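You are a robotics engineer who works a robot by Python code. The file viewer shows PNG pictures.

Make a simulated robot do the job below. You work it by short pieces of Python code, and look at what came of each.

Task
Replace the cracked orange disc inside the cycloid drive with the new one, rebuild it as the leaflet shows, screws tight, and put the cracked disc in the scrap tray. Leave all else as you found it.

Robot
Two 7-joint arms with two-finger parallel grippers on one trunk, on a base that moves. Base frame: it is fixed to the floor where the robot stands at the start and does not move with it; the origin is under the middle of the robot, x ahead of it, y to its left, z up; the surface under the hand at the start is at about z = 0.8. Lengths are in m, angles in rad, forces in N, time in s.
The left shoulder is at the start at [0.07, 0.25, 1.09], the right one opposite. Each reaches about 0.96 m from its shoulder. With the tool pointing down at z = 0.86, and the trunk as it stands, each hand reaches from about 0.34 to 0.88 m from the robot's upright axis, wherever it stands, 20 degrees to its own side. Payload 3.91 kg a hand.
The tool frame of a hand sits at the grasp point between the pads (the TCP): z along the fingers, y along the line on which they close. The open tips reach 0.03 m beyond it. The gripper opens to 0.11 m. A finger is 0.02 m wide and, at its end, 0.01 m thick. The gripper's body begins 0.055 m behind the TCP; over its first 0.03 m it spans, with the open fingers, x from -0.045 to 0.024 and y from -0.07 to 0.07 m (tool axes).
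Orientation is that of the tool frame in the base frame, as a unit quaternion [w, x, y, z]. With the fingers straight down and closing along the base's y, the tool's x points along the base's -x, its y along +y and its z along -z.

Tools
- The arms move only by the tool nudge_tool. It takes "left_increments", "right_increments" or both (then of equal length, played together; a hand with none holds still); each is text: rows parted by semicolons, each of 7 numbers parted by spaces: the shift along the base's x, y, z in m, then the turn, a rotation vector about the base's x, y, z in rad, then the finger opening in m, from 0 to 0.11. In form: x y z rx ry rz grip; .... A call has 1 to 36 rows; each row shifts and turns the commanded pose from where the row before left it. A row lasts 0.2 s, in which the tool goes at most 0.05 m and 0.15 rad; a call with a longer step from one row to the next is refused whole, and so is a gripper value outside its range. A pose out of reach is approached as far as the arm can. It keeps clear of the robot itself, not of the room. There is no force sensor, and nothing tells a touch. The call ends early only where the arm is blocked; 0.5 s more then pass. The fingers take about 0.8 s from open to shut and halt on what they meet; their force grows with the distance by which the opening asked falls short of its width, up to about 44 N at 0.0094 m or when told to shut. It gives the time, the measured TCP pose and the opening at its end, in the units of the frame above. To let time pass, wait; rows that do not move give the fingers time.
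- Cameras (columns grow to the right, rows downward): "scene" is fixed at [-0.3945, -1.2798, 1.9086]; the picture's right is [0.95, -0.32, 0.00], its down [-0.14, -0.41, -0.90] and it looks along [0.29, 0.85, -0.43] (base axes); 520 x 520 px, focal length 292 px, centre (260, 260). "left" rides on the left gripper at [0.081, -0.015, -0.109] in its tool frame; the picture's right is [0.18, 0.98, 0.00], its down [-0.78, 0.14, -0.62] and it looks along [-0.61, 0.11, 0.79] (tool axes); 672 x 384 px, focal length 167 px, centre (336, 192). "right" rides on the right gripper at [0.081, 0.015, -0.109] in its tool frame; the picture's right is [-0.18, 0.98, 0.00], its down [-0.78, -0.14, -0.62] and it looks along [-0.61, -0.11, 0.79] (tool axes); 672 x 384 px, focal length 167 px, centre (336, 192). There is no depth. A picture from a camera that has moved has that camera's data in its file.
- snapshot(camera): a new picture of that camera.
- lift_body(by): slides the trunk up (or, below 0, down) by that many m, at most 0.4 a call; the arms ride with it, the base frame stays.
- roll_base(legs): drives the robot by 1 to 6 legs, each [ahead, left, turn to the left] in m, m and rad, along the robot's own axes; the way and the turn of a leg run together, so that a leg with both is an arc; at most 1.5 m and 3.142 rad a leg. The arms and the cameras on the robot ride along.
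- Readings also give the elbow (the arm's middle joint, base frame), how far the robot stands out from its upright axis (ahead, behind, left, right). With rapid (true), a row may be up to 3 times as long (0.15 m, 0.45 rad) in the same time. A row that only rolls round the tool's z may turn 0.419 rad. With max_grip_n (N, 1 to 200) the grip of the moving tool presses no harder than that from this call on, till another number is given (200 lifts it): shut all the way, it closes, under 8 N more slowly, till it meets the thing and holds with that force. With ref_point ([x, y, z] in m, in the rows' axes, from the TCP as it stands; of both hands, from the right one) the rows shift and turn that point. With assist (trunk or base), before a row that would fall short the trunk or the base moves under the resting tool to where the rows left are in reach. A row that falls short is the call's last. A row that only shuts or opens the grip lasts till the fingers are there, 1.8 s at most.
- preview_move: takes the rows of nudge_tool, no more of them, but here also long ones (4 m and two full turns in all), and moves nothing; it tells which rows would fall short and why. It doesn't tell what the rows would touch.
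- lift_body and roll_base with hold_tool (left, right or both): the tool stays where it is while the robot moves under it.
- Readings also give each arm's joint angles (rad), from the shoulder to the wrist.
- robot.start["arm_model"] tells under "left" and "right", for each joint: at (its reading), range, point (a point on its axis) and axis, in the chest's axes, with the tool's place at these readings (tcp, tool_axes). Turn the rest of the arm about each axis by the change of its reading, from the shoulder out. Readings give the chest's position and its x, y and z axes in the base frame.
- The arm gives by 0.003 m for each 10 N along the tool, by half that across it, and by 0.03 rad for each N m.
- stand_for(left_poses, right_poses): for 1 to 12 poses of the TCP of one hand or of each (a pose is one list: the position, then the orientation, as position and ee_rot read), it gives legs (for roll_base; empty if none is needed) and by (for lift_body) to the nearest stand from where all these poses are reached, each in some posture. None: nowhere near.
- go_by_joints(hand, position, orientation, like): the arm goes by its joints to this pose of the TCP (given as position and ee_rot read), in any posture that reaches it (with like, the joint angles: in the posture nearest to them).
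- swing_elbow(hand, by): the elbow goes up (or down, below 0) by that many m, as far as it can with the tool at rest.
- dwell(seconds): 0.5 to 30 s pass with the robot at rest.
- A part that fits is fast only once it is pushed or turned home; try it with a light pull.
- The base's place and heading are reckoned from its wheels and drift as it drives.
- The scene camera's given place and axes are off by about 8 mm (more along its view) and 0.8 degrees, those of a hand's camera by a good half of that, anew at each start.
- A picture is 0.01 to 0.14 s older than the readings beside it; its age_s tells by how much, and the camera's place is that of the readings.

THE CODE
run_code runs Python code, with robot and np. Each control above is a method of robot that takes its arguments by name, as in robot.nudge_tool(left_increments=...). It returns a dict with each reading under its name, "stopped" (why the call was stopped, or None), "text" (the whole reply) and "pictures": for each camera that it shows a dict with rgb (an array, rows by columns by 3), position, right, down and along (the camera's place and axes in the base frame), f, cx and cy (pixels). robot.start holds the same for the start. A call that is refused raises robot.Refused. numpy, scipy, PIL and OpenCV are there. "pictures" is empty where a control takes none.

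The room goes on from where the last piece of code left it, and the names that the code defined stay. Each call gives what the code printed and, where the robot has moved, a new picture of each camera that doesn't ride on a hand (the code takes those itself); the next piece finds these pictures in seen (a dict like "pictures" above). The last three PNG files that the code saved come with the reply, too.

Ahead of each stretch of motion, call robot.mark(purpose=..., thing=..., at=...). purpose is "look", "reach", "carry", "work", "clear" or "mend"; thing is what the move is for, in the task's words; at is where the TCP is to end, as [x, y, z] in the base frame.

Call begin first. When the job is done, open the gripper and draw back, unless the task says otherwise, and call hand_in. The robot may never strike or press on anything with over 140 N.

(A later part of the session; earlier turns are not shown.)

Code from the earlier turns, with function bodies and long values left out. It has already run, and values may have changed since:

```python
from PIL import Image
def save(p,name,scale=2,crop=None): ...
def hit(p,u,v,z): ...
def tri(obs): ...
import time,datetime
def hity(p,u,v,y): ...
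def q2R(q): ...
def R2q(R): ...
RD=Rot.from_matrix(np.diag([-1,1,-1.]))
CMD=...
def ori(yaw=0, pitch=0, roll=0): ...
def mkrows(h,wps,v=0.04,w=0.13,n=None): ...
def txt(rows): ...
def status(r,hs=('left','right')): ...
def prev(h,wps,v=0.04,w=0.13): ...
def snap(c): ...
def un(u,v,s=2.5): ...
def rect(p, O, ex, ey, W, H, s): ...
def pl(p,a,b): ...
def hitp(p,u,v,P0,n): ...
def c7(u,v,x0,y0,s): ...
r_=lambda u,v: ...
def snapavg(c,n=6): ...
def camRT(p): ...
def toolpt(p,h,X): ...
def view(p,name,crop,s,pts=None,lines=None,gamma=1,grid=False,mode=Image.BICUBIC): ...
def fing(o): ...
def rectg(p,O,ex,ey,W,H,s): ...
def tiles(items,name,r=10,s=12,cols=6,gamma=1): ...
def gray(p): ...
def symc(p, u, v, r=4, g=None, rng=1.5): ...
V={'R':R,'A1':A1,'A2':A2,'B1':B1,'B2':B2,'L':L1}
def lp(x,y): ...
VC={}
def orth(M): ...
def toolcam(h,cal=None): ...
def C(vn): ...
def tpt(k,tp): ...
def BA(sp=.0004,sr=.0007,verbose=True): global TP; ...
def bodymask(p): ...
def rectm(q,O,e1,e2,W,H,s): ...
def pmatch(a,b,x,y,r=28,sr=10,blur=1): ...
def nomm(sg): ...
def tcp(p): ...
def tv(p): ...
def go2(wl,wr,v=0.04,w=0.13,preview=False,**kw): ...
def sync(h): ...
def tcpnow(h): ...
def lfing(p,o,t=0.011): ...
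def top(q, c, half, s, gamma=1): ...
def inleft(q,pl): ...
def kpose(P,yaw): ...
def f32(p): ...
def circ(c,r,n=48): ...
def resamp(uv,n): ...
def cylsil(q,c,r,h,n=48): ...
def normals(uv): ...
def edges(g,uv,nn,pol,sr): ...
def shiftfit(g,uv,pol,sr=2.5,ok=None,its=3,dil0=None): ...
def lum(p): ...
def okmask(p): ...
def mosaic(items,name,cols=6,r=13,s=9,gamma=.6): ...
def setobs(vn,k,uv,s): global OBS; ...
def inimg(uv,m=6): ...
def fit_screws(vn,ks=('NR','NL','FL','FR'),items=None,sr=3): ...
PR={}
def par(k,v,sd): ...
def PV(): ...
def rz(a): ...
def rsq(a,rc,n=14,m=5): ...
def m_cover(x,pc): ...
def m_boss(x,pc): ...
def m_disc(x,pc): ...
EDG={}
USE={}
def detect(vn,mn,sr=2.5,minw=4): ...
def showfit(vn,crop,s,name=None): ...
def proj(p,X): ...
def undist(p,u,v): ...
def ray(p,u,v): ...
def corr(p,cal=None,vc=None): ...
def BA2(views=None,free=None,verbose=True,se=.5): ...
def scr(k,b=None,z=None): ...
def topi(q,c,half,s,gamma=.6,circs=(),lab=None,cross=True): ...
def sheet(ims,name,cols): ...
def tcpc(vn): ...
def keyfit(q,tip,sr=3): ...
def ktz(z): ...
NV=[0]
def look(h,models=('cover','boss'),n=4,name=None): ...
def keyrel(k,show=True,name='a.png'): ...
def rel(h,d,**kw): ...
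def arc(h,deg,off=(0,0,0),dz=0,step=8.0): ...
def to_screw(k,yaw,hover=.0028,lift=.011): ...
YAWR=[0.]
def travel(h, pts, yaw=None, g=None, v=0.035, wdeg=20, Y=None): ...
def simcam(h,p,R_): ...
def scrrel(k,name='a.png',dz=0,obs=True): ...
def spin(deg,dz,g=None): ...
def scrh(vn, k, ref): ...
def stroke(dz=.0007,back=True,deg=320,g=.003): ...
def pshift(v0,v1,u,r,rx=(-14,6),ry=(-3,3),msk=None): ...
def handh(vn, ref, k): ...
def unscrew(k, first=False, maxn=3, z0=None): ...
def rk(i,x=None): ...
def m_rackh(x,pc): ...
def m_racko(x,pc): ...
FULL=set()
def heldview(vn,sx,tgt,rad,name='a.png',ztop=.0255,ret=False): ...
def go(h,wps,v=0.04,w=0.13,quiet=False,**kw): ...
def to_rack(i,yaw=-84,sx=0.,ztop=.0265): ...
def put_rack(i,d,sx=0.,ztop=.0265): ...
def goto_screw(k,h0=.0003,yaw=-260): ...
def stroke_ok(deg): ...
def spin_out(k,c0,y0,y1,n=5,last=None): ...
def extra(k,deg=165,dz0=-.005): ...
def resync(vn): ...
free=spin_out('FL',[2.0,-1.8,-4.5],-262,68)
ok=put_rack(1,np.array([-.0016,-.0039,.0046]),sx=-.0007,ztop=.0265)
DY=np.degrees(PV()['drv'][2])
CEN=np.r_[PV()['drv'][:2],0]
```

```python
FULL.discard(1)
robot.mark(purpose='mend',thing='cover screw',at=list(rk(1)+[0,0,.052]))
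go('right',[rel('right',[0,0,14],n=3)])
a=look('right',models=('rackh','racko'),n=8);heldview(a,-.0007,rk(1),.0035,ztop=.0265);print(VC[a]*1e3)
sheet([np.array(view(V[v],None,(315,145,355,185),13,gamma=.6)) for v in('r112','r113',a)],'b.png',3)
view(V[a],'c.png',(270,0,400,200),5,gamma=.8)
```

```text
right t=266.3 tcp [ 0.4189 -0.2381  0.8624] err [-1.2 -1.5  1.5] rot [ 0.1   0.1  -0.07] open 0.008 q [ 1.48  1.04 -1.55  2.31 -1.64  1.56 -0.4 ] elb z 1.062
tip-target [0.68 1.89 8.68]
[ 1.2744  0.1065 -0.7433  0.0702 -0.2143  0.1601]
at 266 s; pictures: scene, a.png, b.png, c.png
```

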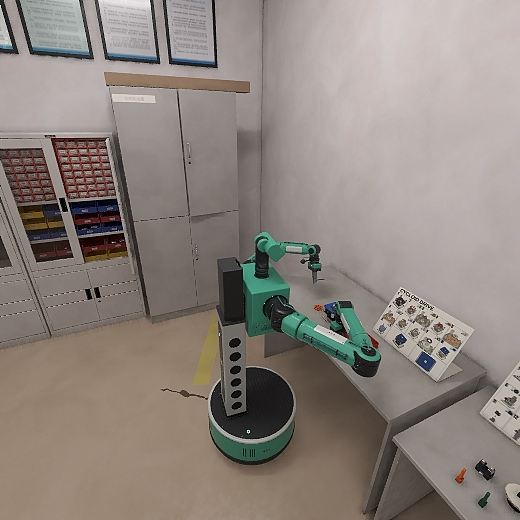

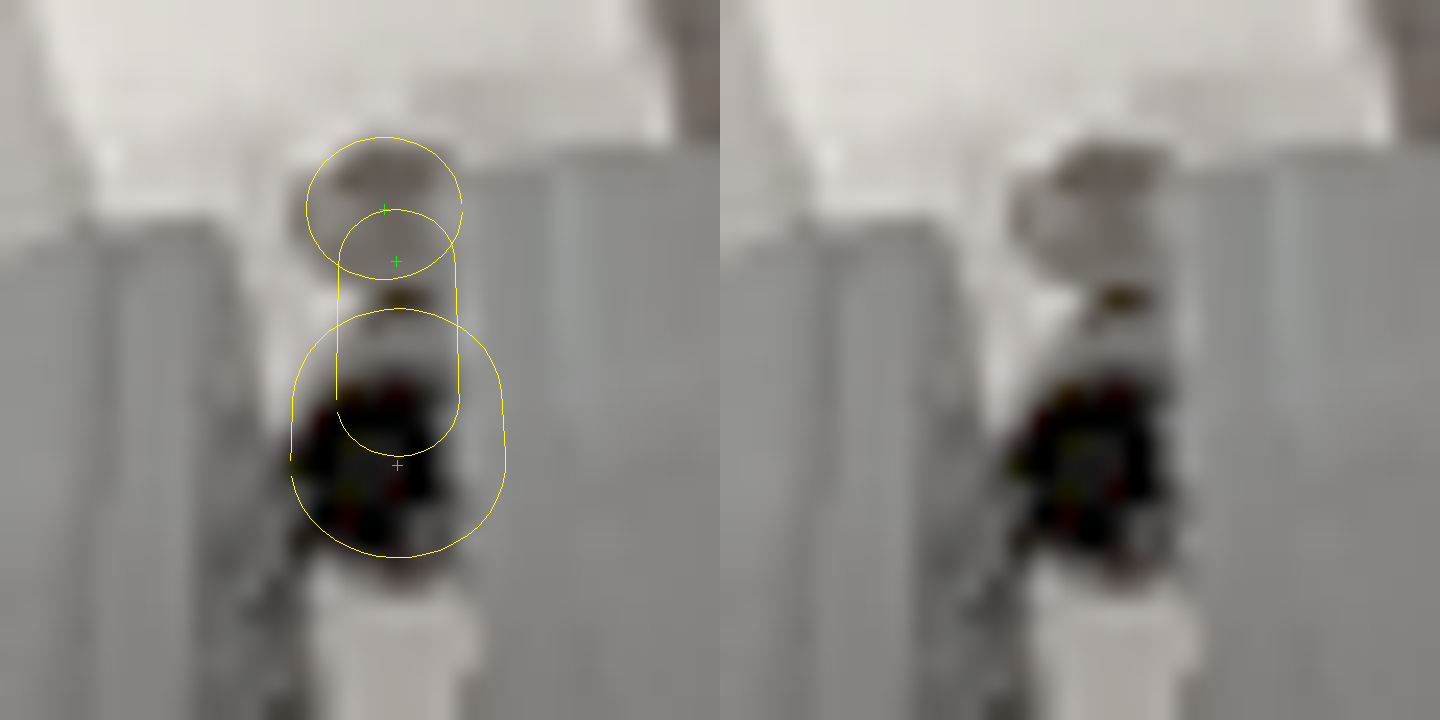

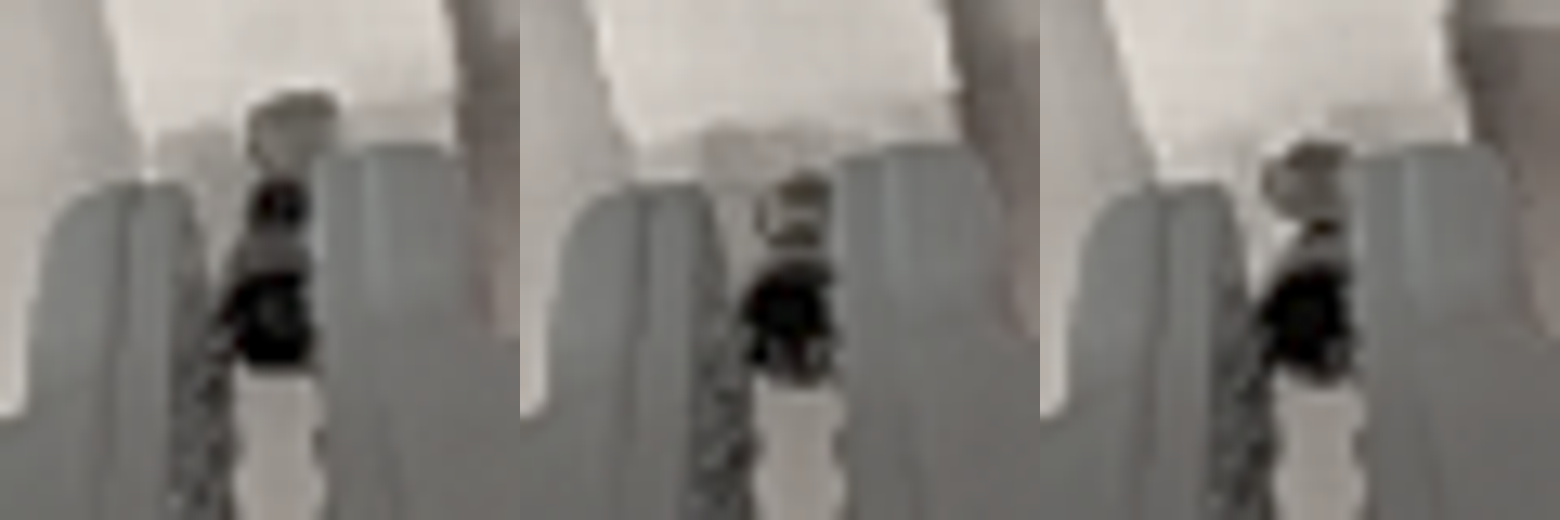

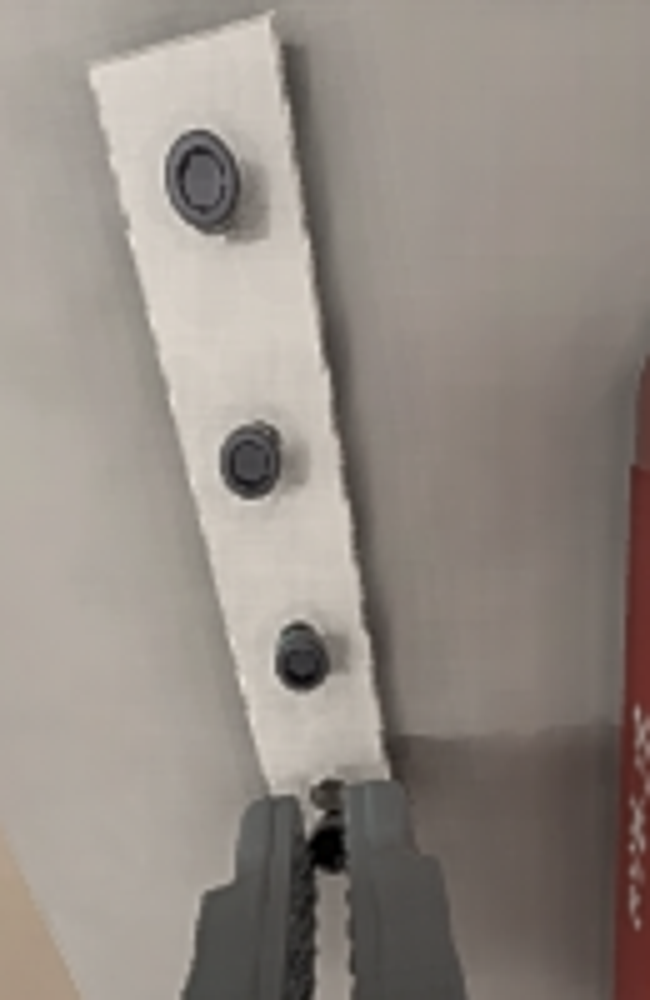

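```python
t113=tcpc('r113')[0]
go('right',[rel('right',[-0.7,3.0,0],n=2),rel('right',[-0.7,3.0,-3.5],n=2)])
a=look('right',models=('rackh','racko'),n=8);heldview(a,-.004,rk(1),.0035,ztop=.0265);print((tcpc(a)[0]-t113)*1e3)
```

```text
right t=267.4 tcp [ 0.417  -0.2361  0.8585] err [-2.4 -2.5  1.1] rot [ 0.1   0.09 -0.17] open 0.008 q [ 1.47  1.04 -1.55  2.32 -1.65  1.55 -0.4 ] elb z 1.0544
tip-target [-0.43  0.1   5.02]
[-0.308   1.8323  1.5583]
at 267 s; pictures: scene, a.png
```

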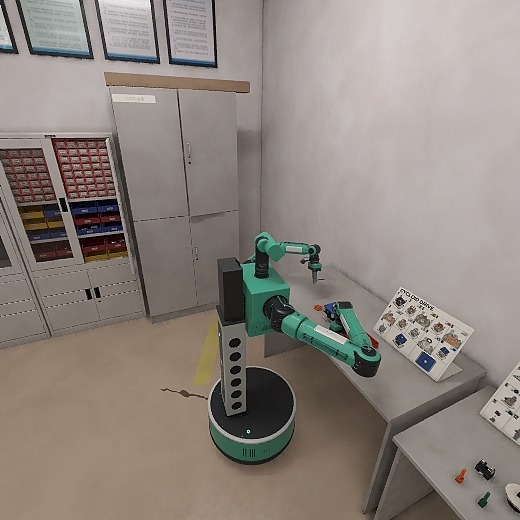

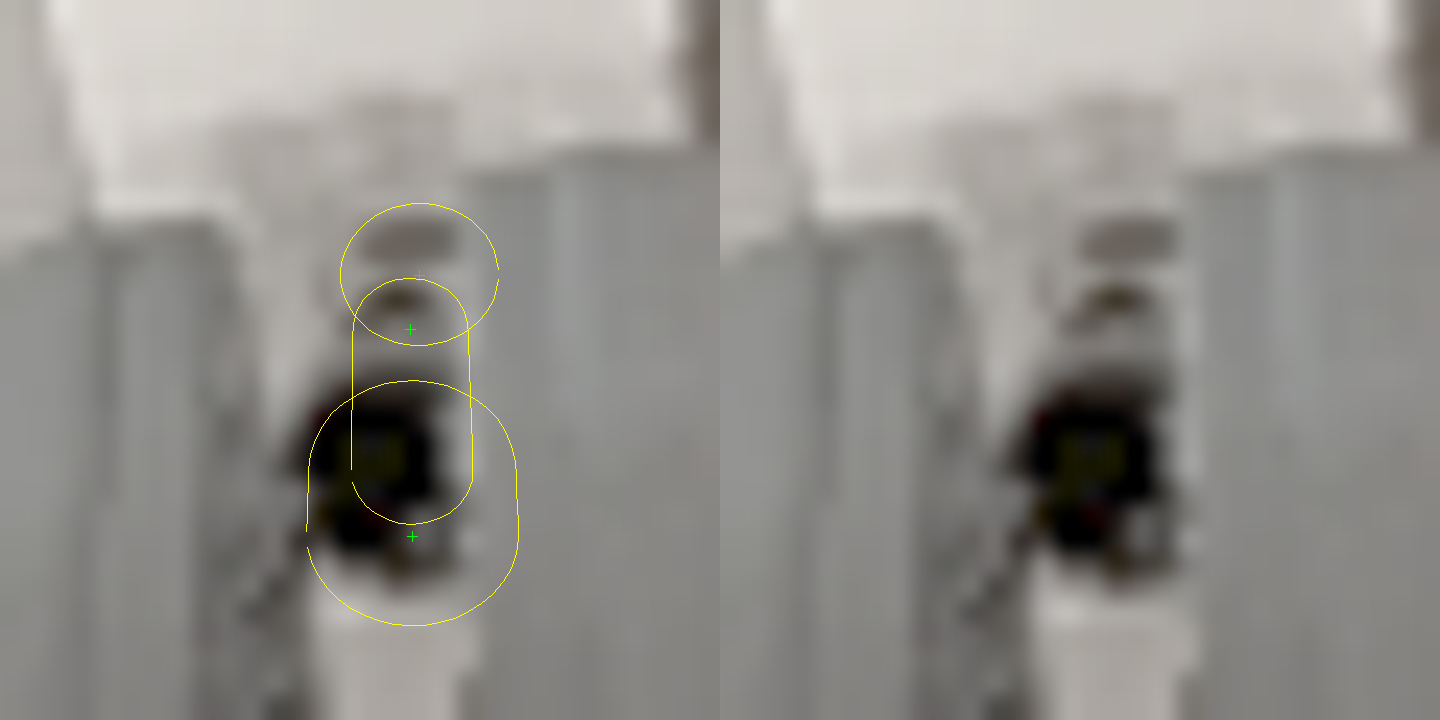

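```python
go('right',[rel('right',[0,1.7,0],n=1),dict(n=1),rel('right',[0,1.7,-4.5],n=3)])
a=look('right',models=('rackh','racko'),n=8);heldview(a,-.004,rk(1),.0035,ztop=.0265);print((tcpc(a)[0]-t113)*1e3)
```

```text
right t=268.7 tcp [ 0.4191 -0.235   0.8542] err [-0.3 -3.1  1.3] rot [-0.04  0.03 -0.12] open 0.008 q [ 1.46  1.03 -1.56  2.31 -1.66  1.55 -0.39] elb z 1.0565
tip-target [0.47 2.12 1.05]
[ 0.5583  3.953  -2.4234]
at 269 s; pictures: scene, a.png
```

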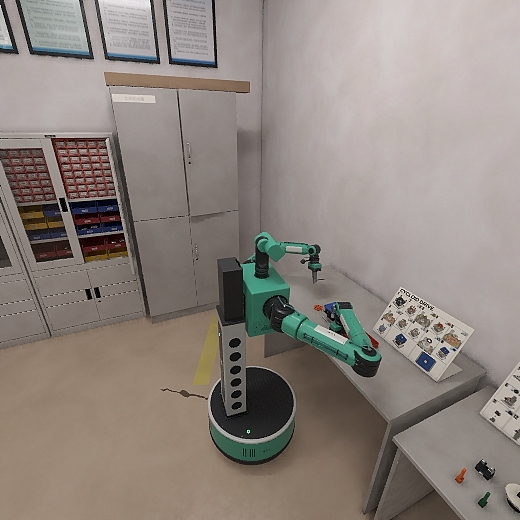

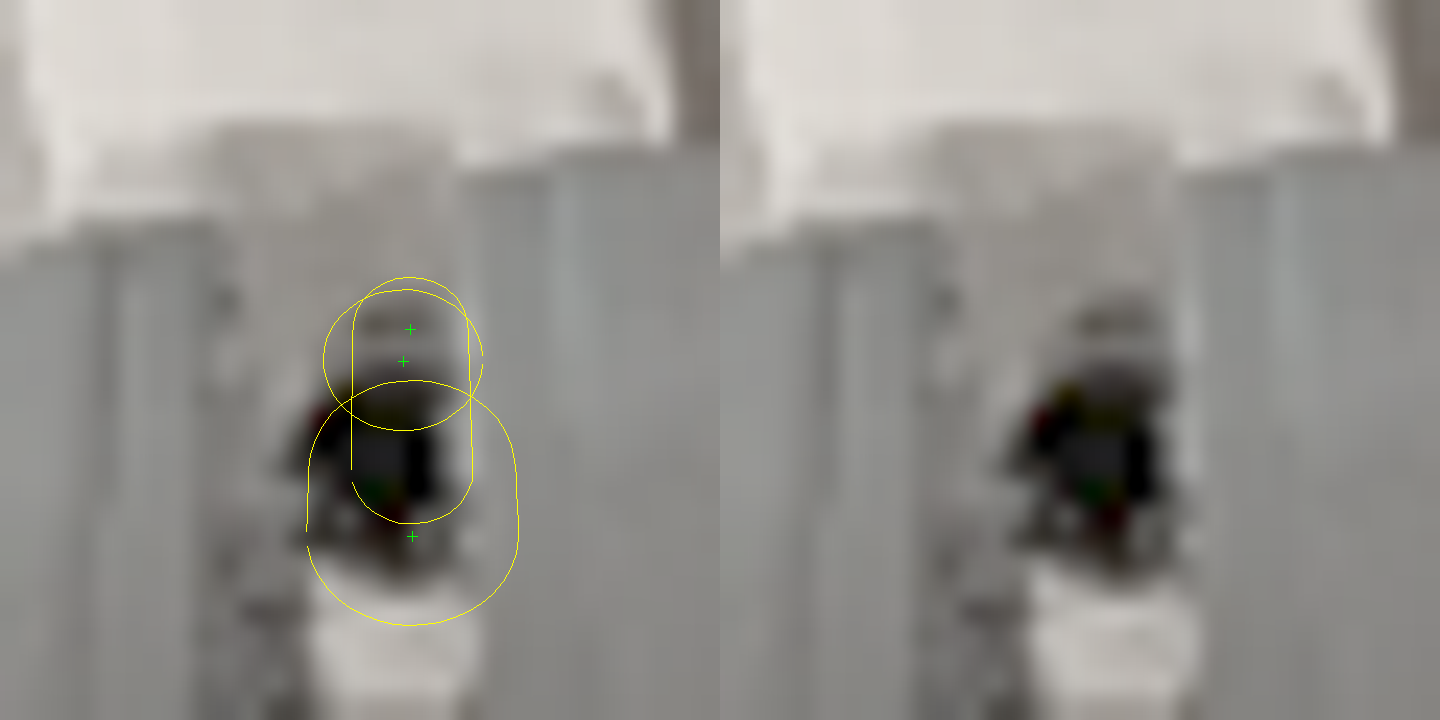

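```python
go('right',[rel('right',[-0.3,-1.8,-3.8],n=3)])
FULL.add(1)
a=look('right',models=('rackh','racko'),n=4);e=(tcpc(a)[0]-t113)*1e3;print(e)
if e[2]<-4:
    robot.mark(purpose='clear',thing='cover screw',at=list(CMD['right']['p']+[0,0,.02]))
    go('right',[dict(g=.02,n=1)]);b=look('right',models=('rackh','racko'))
    sheet([np.array(view(C(v),None,(315,145,355,185),16,gamma=.6,lines=[cylsil(C(v),rk(1)+[0,0,.013],.00425,.005)])) for v in(a,b)],'a.png',2)
```

```text
right t=269.5 tcp [ 0.4177 -0.2366  0.8506] err [-1.4 -2.8  1.6] rot [ 0.19  0.12 -0.02] open 0.008 q [ 1.45  1.04 -1.56  2.32 -1.68  1.54 -0.4 ] elb z 1.052
[-0.3364  1.6767 -6.2589]
right t=270.1 tcp [ 0.4175 -0.2362  0.8509] err [-1.6 -2.4  1.9] rot [ 0.19  0.17 -0.02] open 0.0198 q [ 1.45  1.04 -1.56  2.32 -1.68  1.54 -0.4 ] elb z 1.0537
at 270 s; pictures: scene, a.png
```

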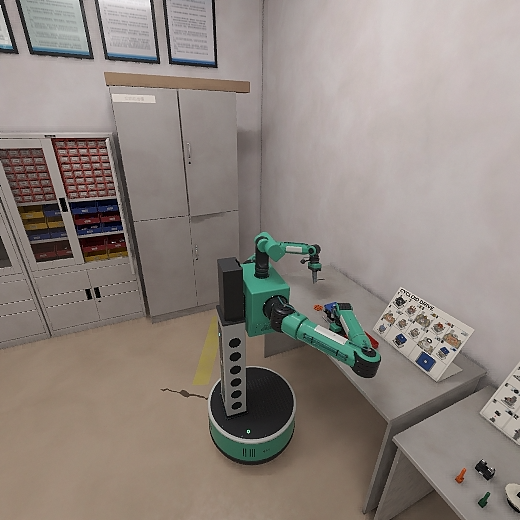

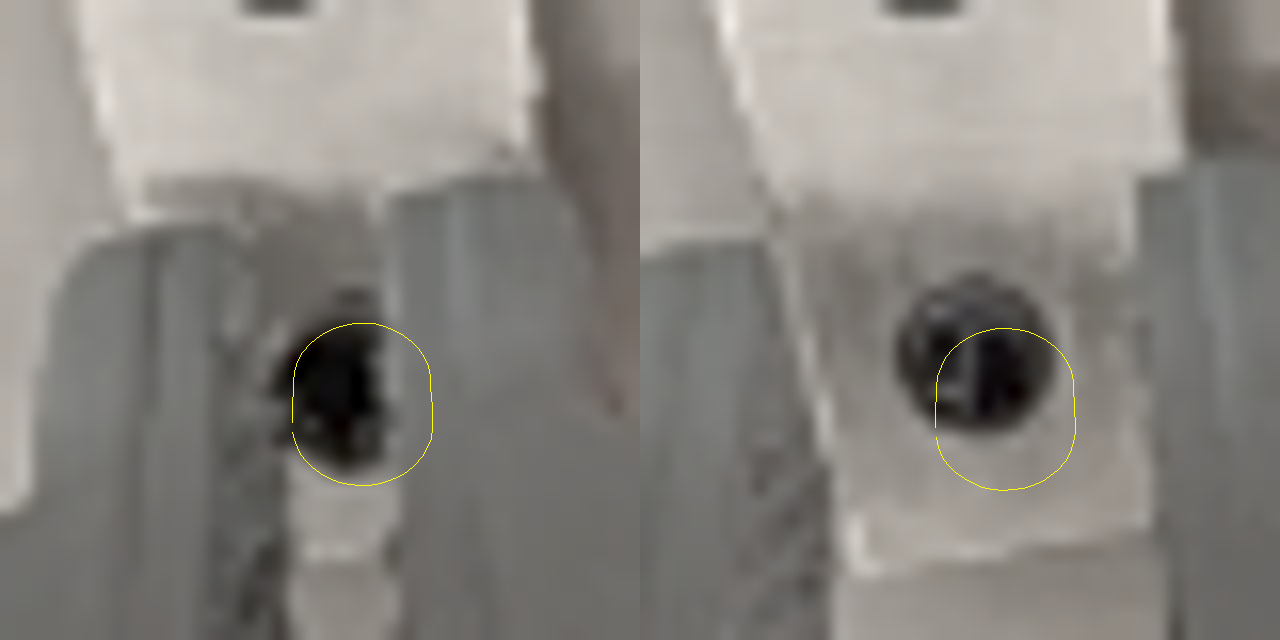

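```python
print([ (v,round(float((tcp(V[v])[1]*RD.inv()).as_rotvec(degrees=True)[2])),np.round(tcp(V[v])[0],2).tolist()) for v in V if v[0]=='r' and any('rack' in m for m in USE.get(v,[]))])
keep=['R','B1','W1','W2','H1','F1','F2','l1','l7','l9','l11','l15','l17','l21','l23','l29','l35','r32','r38','r68','r83','r88','r98','r103','r110']+[v for v in V if v[0]=='r' and 'rackh' in USE.get(v,[])][1::2]
keep=list(dict.fromkeys(keep));print(len(keep))
EDGALL=dict(EDG)
for k in list(EDG):
    if k[0] not in keep: del EDG[k]
USE['l35']=['cover','boss','disc'];detect('l35','disc',3)
t0=time.time();SP,SR=.0007,.001
BA2(verbose=False)
x=PV()
for k in('calleft','calright','tp','drv','cov','boss','disc','rack'): print(k,np.round(x[k]*1e3,2))
print(time.time()-t0)
print(np.array([VC[v][:3] for v in keep]).std(0)*1e3,np.array([VC[v][3:] for v in keep]).std(0)*1e3)
print({v:np.round(VC[v][:3]*1e3,1).tolist() for v in keep})
```

```text
[('r32', 105, [0.49, -0.06, 0.93]), ('r63', 100, [0.41, -0.15, 0.86]), ('r64', 100, [0.41, -0.14, 0.85]), ('r66', 100, [0.41, -0.14, 0.85]), ('r85', -84, [0.42, -0.18, 0.86]), ('r86', -84, [0.41, -0.18, 0.85]), ('r87', -84, [0.41, -0.18, 0.85]), ('r100', -84, [0.42, -0.21, 0.86]), ('r101', -84, [0.42, -0.21, 0.85]), ('r102', -84, [0.42, -0.21, 0.85]), ('r112', -84, [0.42, -0.24, 0.86]), ('r113', -84, [0.42, -0.24, 0.86]), ('r114', -84, [0.42, -0.24, 0.86]), ('r115', -84, [0.42, -0.24, 0.86]), ('r116', -84, [0.42, -0.23, 0.85]), ('r117', -84, [0.42, -0.24, 0.85]), ('r118', -84, [0.42, -0.24, 0.85])]
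33
calleft [ 2.8  -4.09  4.22 -0.89 -0.59 -2.75 -0.   -0.    0.   -0.  ]
calright [-0.1   2.71 -0.14 -2.85 -3.16  3.79 -0.   -0.   -0.   -0.  ]
tp [ 23.85  25.45  46.35 -64.61   9.82   1.33  29.97]
drv [517.73 -21.97 106.7 ]
cov [894.17  46.93   9.18   7.29]
boss [903.05  21.68]
disc [492.06 117.28 -59.99 807.56  17.51   5.68   9.58]
rack [ 413.97 -192.69   99.08  810.05   32.05    3.62   63.92   12.93]
70.60200810432434
[0.5729 0.6761 0.6797] [0.3703 0.3554 0.5838]
{'R': [0.4, -0.1, -0.8], 'B1': [0.0, -0.4, -0.1], 'W1': [-0.4, -0.2, 1.3], 'W2': [-0.1, -0.5, 0.6], 'H1': [-1.0, 0.6, 0.4], 'F1': [-0.3, -0.1, -0.6], 'F2': [0.1, 0.8, 0.9], 'l1': [-0.3, 0.6, -0.0], 'l7': [0.4, 0.8, -0.4], 'l9': [0.6, 0.5, -0.5], 'l11': [0.6, 0.6, 0.2], 'l15': [0.7, -0.1, 1.3], 'l17': [1.1, -0.1, 1.5], 'l21': [1.3, -0.9, 0.6], 'l23': [0.3, -0.4, -0.3], 'l29': [0.5, 0.4, 0.6], 'l35': [-0.0, -2.4, 0.5], 'r32': [-0.5, 0.2, 0.5], 'r38': [-1.4, 0.3, 0.6], 'r68': [-0.3, 1.2, -1.0], 'r83': [0.1, -0.1, -0.3], 'r88': [0.9, 0.1, -1.4], 'r98': [-0.1, 0.5, 0.0], 'r103': [-0.3, 0.2, -0.5], 'r110': [-0.1, 0.3, 0.1], 'r63': [0.3, -0.4, -1.0], 'r66': [-0.2, -1.1, -0.2], 'r86': [-0.0, -0.8, 0.2], 'r100': [-0.3, 0.8, -0.2], 'r102': [-0.4, 0.4, -0.6], 'r113': [-0.9, 0.2, -0.0], 'r115': [0.8, -0.6, -0.2], 'r117': [0.1, -0.2, -0.5]}
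at 270 s; pictures: none, as the robot has not moved
```

```python
SP,SR=.0007,.0007
PR['drv'][0][2]=.103
a=look('right',models=('rackh','racko'));resync(a);p0=CMD['right']['p']
DY=np.degrees(PV()['drv'][2]);CEN=np.r_[PV()['drv'][:2],0]
tgt=CEN+[0,0,.895+.03-.011]
robot.mark(purpose='reach',thing='blue cover',at=list(tgt))
wp=[dict(p=p0+[0,0,.025],n=1)];CMD['right']['p']=wp[0]['p']
wp+=travel('right',[[.43,-.21,.93],[.48,-.09,.965],tgt+[0,0,.045]],yaw=DY-90,g=.11)+[dict(p=tgt+[0,0,.018],n=2)];CMD['right']['p']=p0
go('right',wp)
a=look('right');b=look('left');print((tcpc(a)[0]-tgt)*1e3,VC[a]*1e3)
view(V[a],'a.png',(220,40,460,240),5,gamma=.8);view(V[b],'b.png',(0,0,300,200),4.5,gamma=.8)
```

```text
right t=273.4 tcp [ 0.5192 -0.0213  0.9337] err [1.5 0.7 1.7] rot [ 0.08 -0.15  0.07] open 0.1102 q [ 1.59  0.4  -1.5   1.83 -1.54  1.64 -0.23] elb z 1.0973
[ 1.0723  0.5962 18.6224] [-0.3767 -0.1332 -1.0286  0.114  -0.1924 -0.4266]
at 273 s; pictures: scene, a.png, b.png
```

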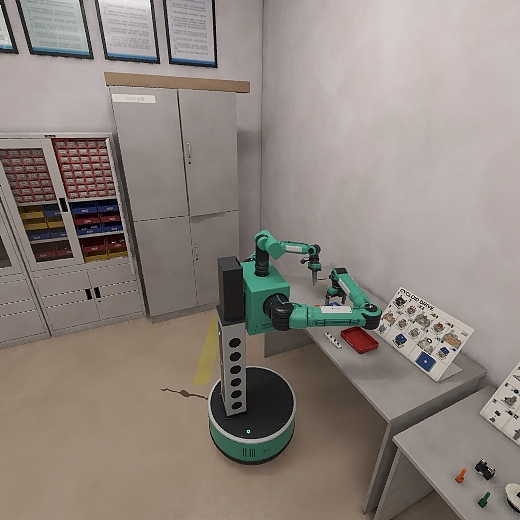

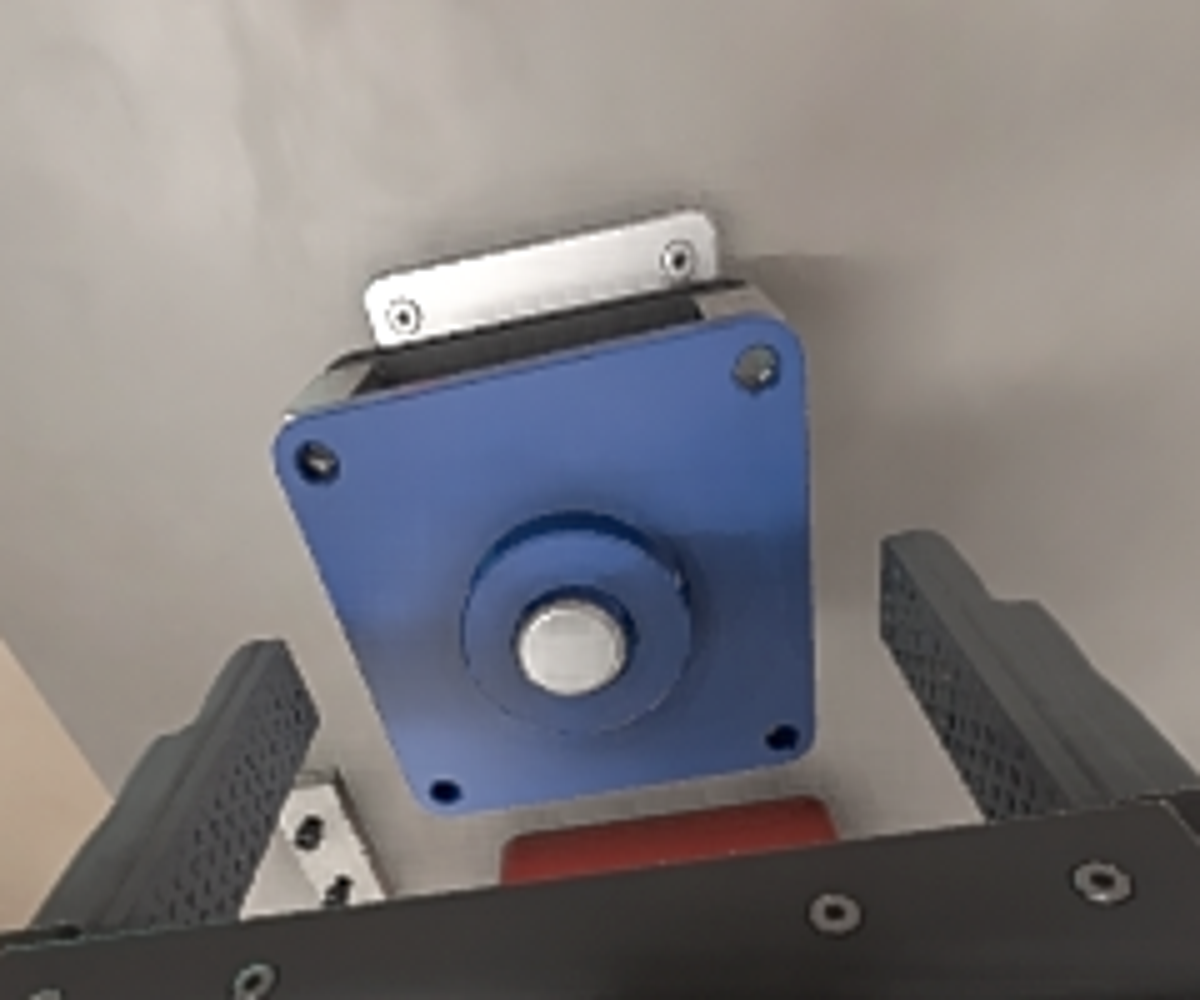

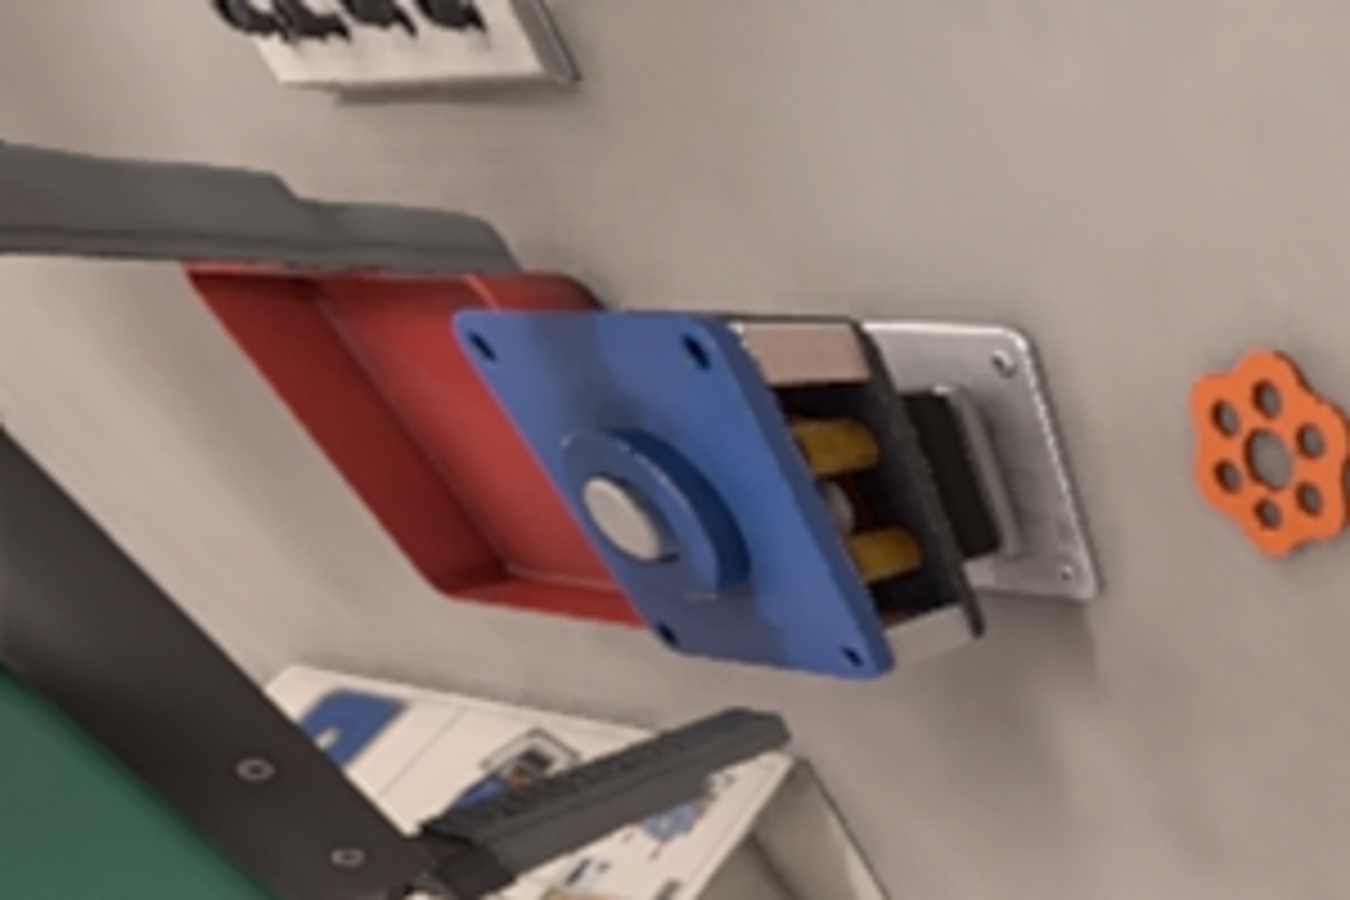

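```python
resync('r%d'%(NV[0]-1))
REC={}
tgt=CEN+[0,0,.9175]
go('right',[dict(p=tgt,n=2,g=.104),dict(n=1)])
a=look('right');print((tcpc(a)[0]-tgt)*1e3)
e=tcpc(a)[0]-tgt
go('right',[dict(p=CMD['right']['p']-e*[1,1,0],g=.086,n=1),dict(n=2)])
a=look('right');b=look('left');print((tcpc(a)[0]-tgt)*1e3);REC['cover']=dict(seat=(a,b),cmd=CMD['right']['p'].copy(),yaw=YAWR[0])
robot.mark(purpose='carry',thing='blue cover',at=[.645,-.06,.833])
go('right',[rel('right',[0,0,10],n=4)])
a2=look('right',models=());b2=look('left',models=())
sheet([np.array(view(V[v],None,(250,60,420,220),4.5,gamma=.8)) for v in(a,a2)],'a.png',2)
sheet([np.array(view(V[v],None,(70,50,240,170),4.5,gamma=.7)) for v in(b,b2)],'b.png',2)
```

```text
right t=274.2 tcp [ 0.518  -0.0212  0.9175] err [ 0.2  0.8 -0. ] rot [ 0.02 -0.01  0.1 ] open 0.104 q [ 1.57  0.4  -1.51  1.84 -1.56  1.62 -0.23] elb z 1.0885
[-0.7434  1.0587 -0.8878]
right t=274.9 tcp [ 0.5174 -0.0241  0.9174] err [-1.1 -1.1 -0.1] rot [ 0.06  0.   -0.01] open 0.0934 q [ 1.57  0.4  -1.51  1.84 -1.56  1.62 -0.23] elb z 1.0888
[-0.0285 -0.133  -1.4698]
right t=276.0 tcp [ 0.5175 -0.0241  0.9272] err [-0.9 -1.1 -0.3] rot [0.07 0.   0.08] open 0.0934 q [ 1.58  0.4  -1.5   1.84 -1.55  1.64 -0.23] elb z 1.0934
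at 276 s; pictures: scene, a.png, b.png
```

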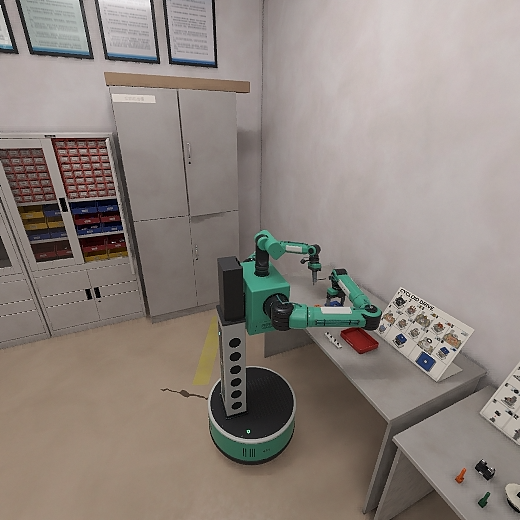

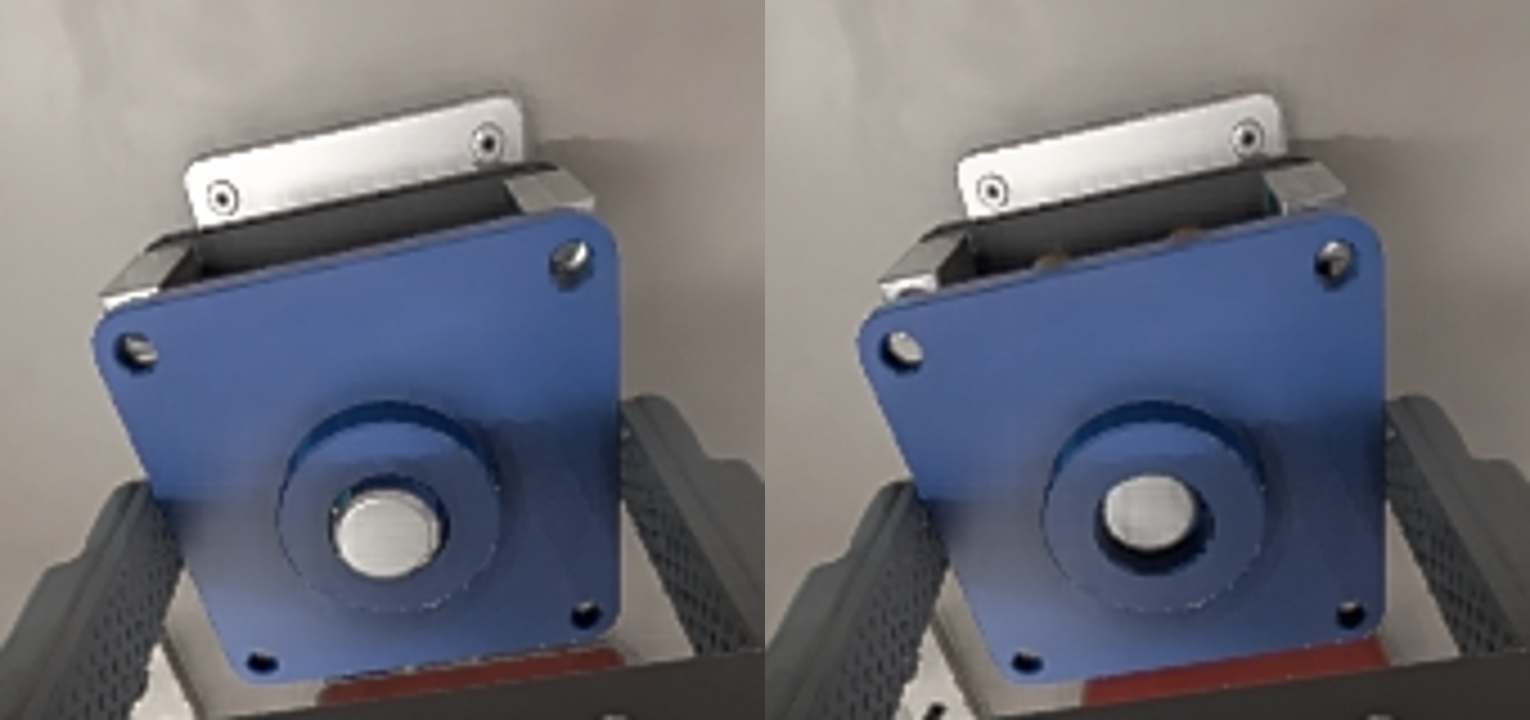

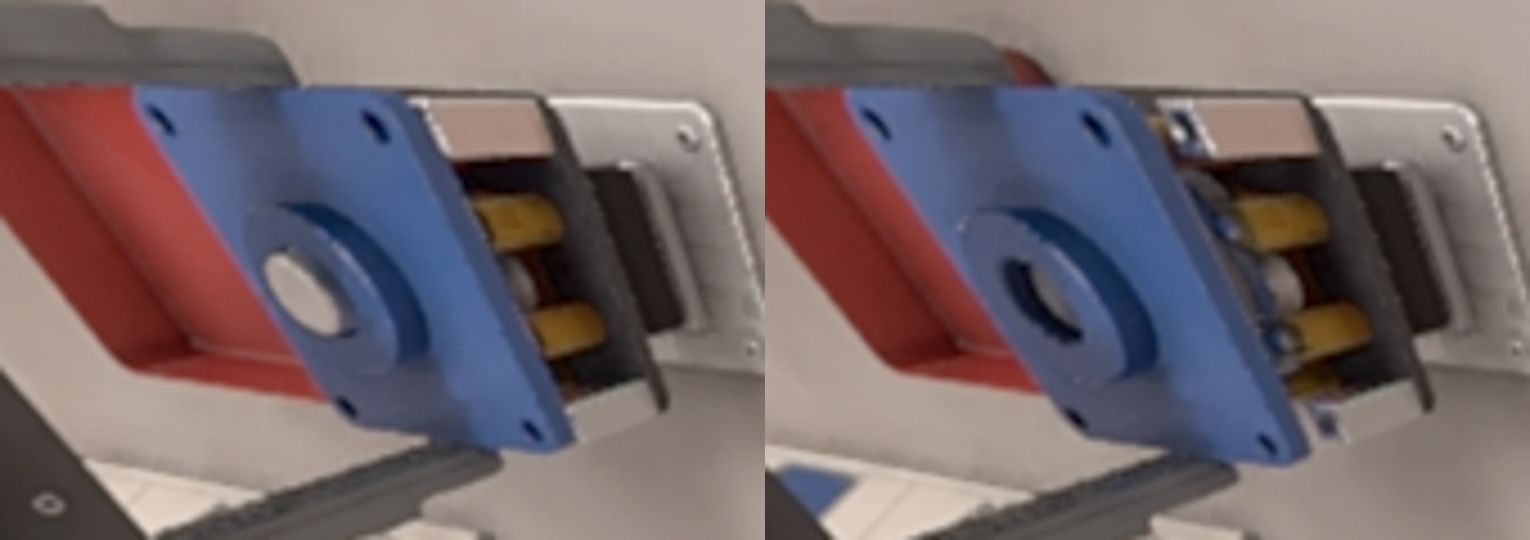

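```python
go('right',[rel('right',[0,0,28],n=3)])
a3=look('right',models=());b3=look('left',models=());REC['cover']['up']=[(10,a2,b2),(38,a3,b3)]
sheet([np.array(view(V[a3],None,(250,50,420,210),4.5,gamma=.8)),np.array(view(V[b3],None,(40,40,210,200),4.5,gamma=.7))],'a.png',2)
```

```text
right t=277.0 tcp [ 0.518  -0.0232  0.956 ] err [-0.5 -0.2  0.5] rot [0.01 0.01 0.12] open 0.0934 q [ 1.62  0.4  -1.47  1.83 -1.5   1.67 -0.23] elb z 1.1094
at 277 s; pictures: scene, a.png
```

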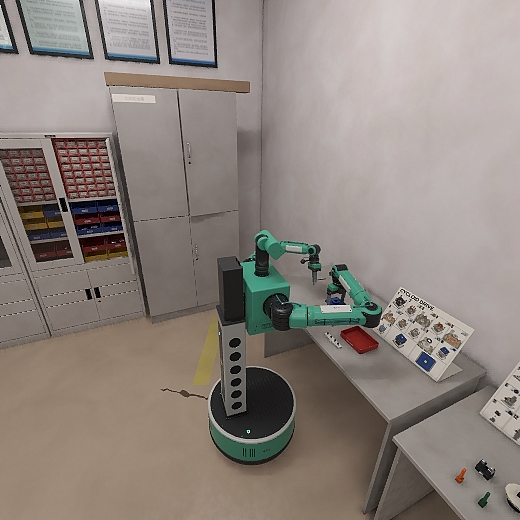

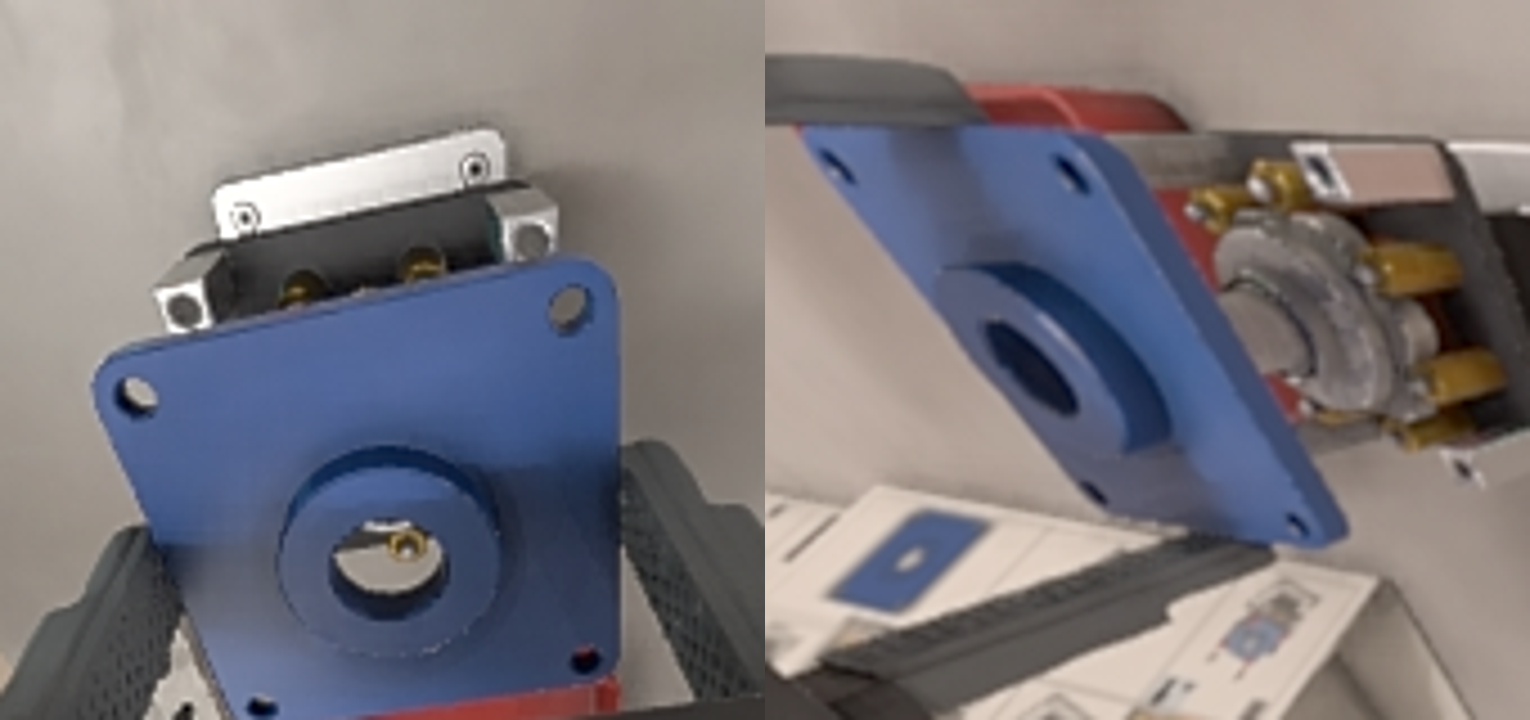

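```python
go('right',travel('right',[[.61,-.035,.945]],yaw=DY,wdeg=13),rapid=True)
O1=look('right',models=(),n=8);O1l=look('left',models=(),n=8)
go('right',[dict(p=[.64,-.048,.92],n=2),dict(p=[.647,-.05,.845],n=3),dict(p=[.647,-.05,.8315],n=3)])
a=look('right',models=());b=look('left',models=())
Image.fromarray(top(C(O1),CEN+[0,0,.885],.055,9000,.7)).save('a.png')
view(V[O1l],'b.png',(80,55,230,165),9,gamma=.7)
view(V[a],'c.png',(200,0,480,230),4,gamma=.8)
```

```text
right t=278.9 tcp [ 0.6113 -0.0347  0.9437] err [ 1.3  0.3 -1.3] rot [-0.24  0.24 -0.23] open 0.0934 q [ 1.6   0.35 -1.48  1.54 -1.54  1.68 -2.05] elb z 1.0951
right t=280.9 tcp [ 0.6486 -0.0495  0.8309] err [ 1.6  0.5 -0.6] rot [-0.17  0.1  -0.46] open 0.0934 q [ 1.45  0.35 -1.56  1.42 -1.68  1.52 -2.16] elb z 1.0435
at 281 s; pictures: scene, a.png, b.png, c.png
```

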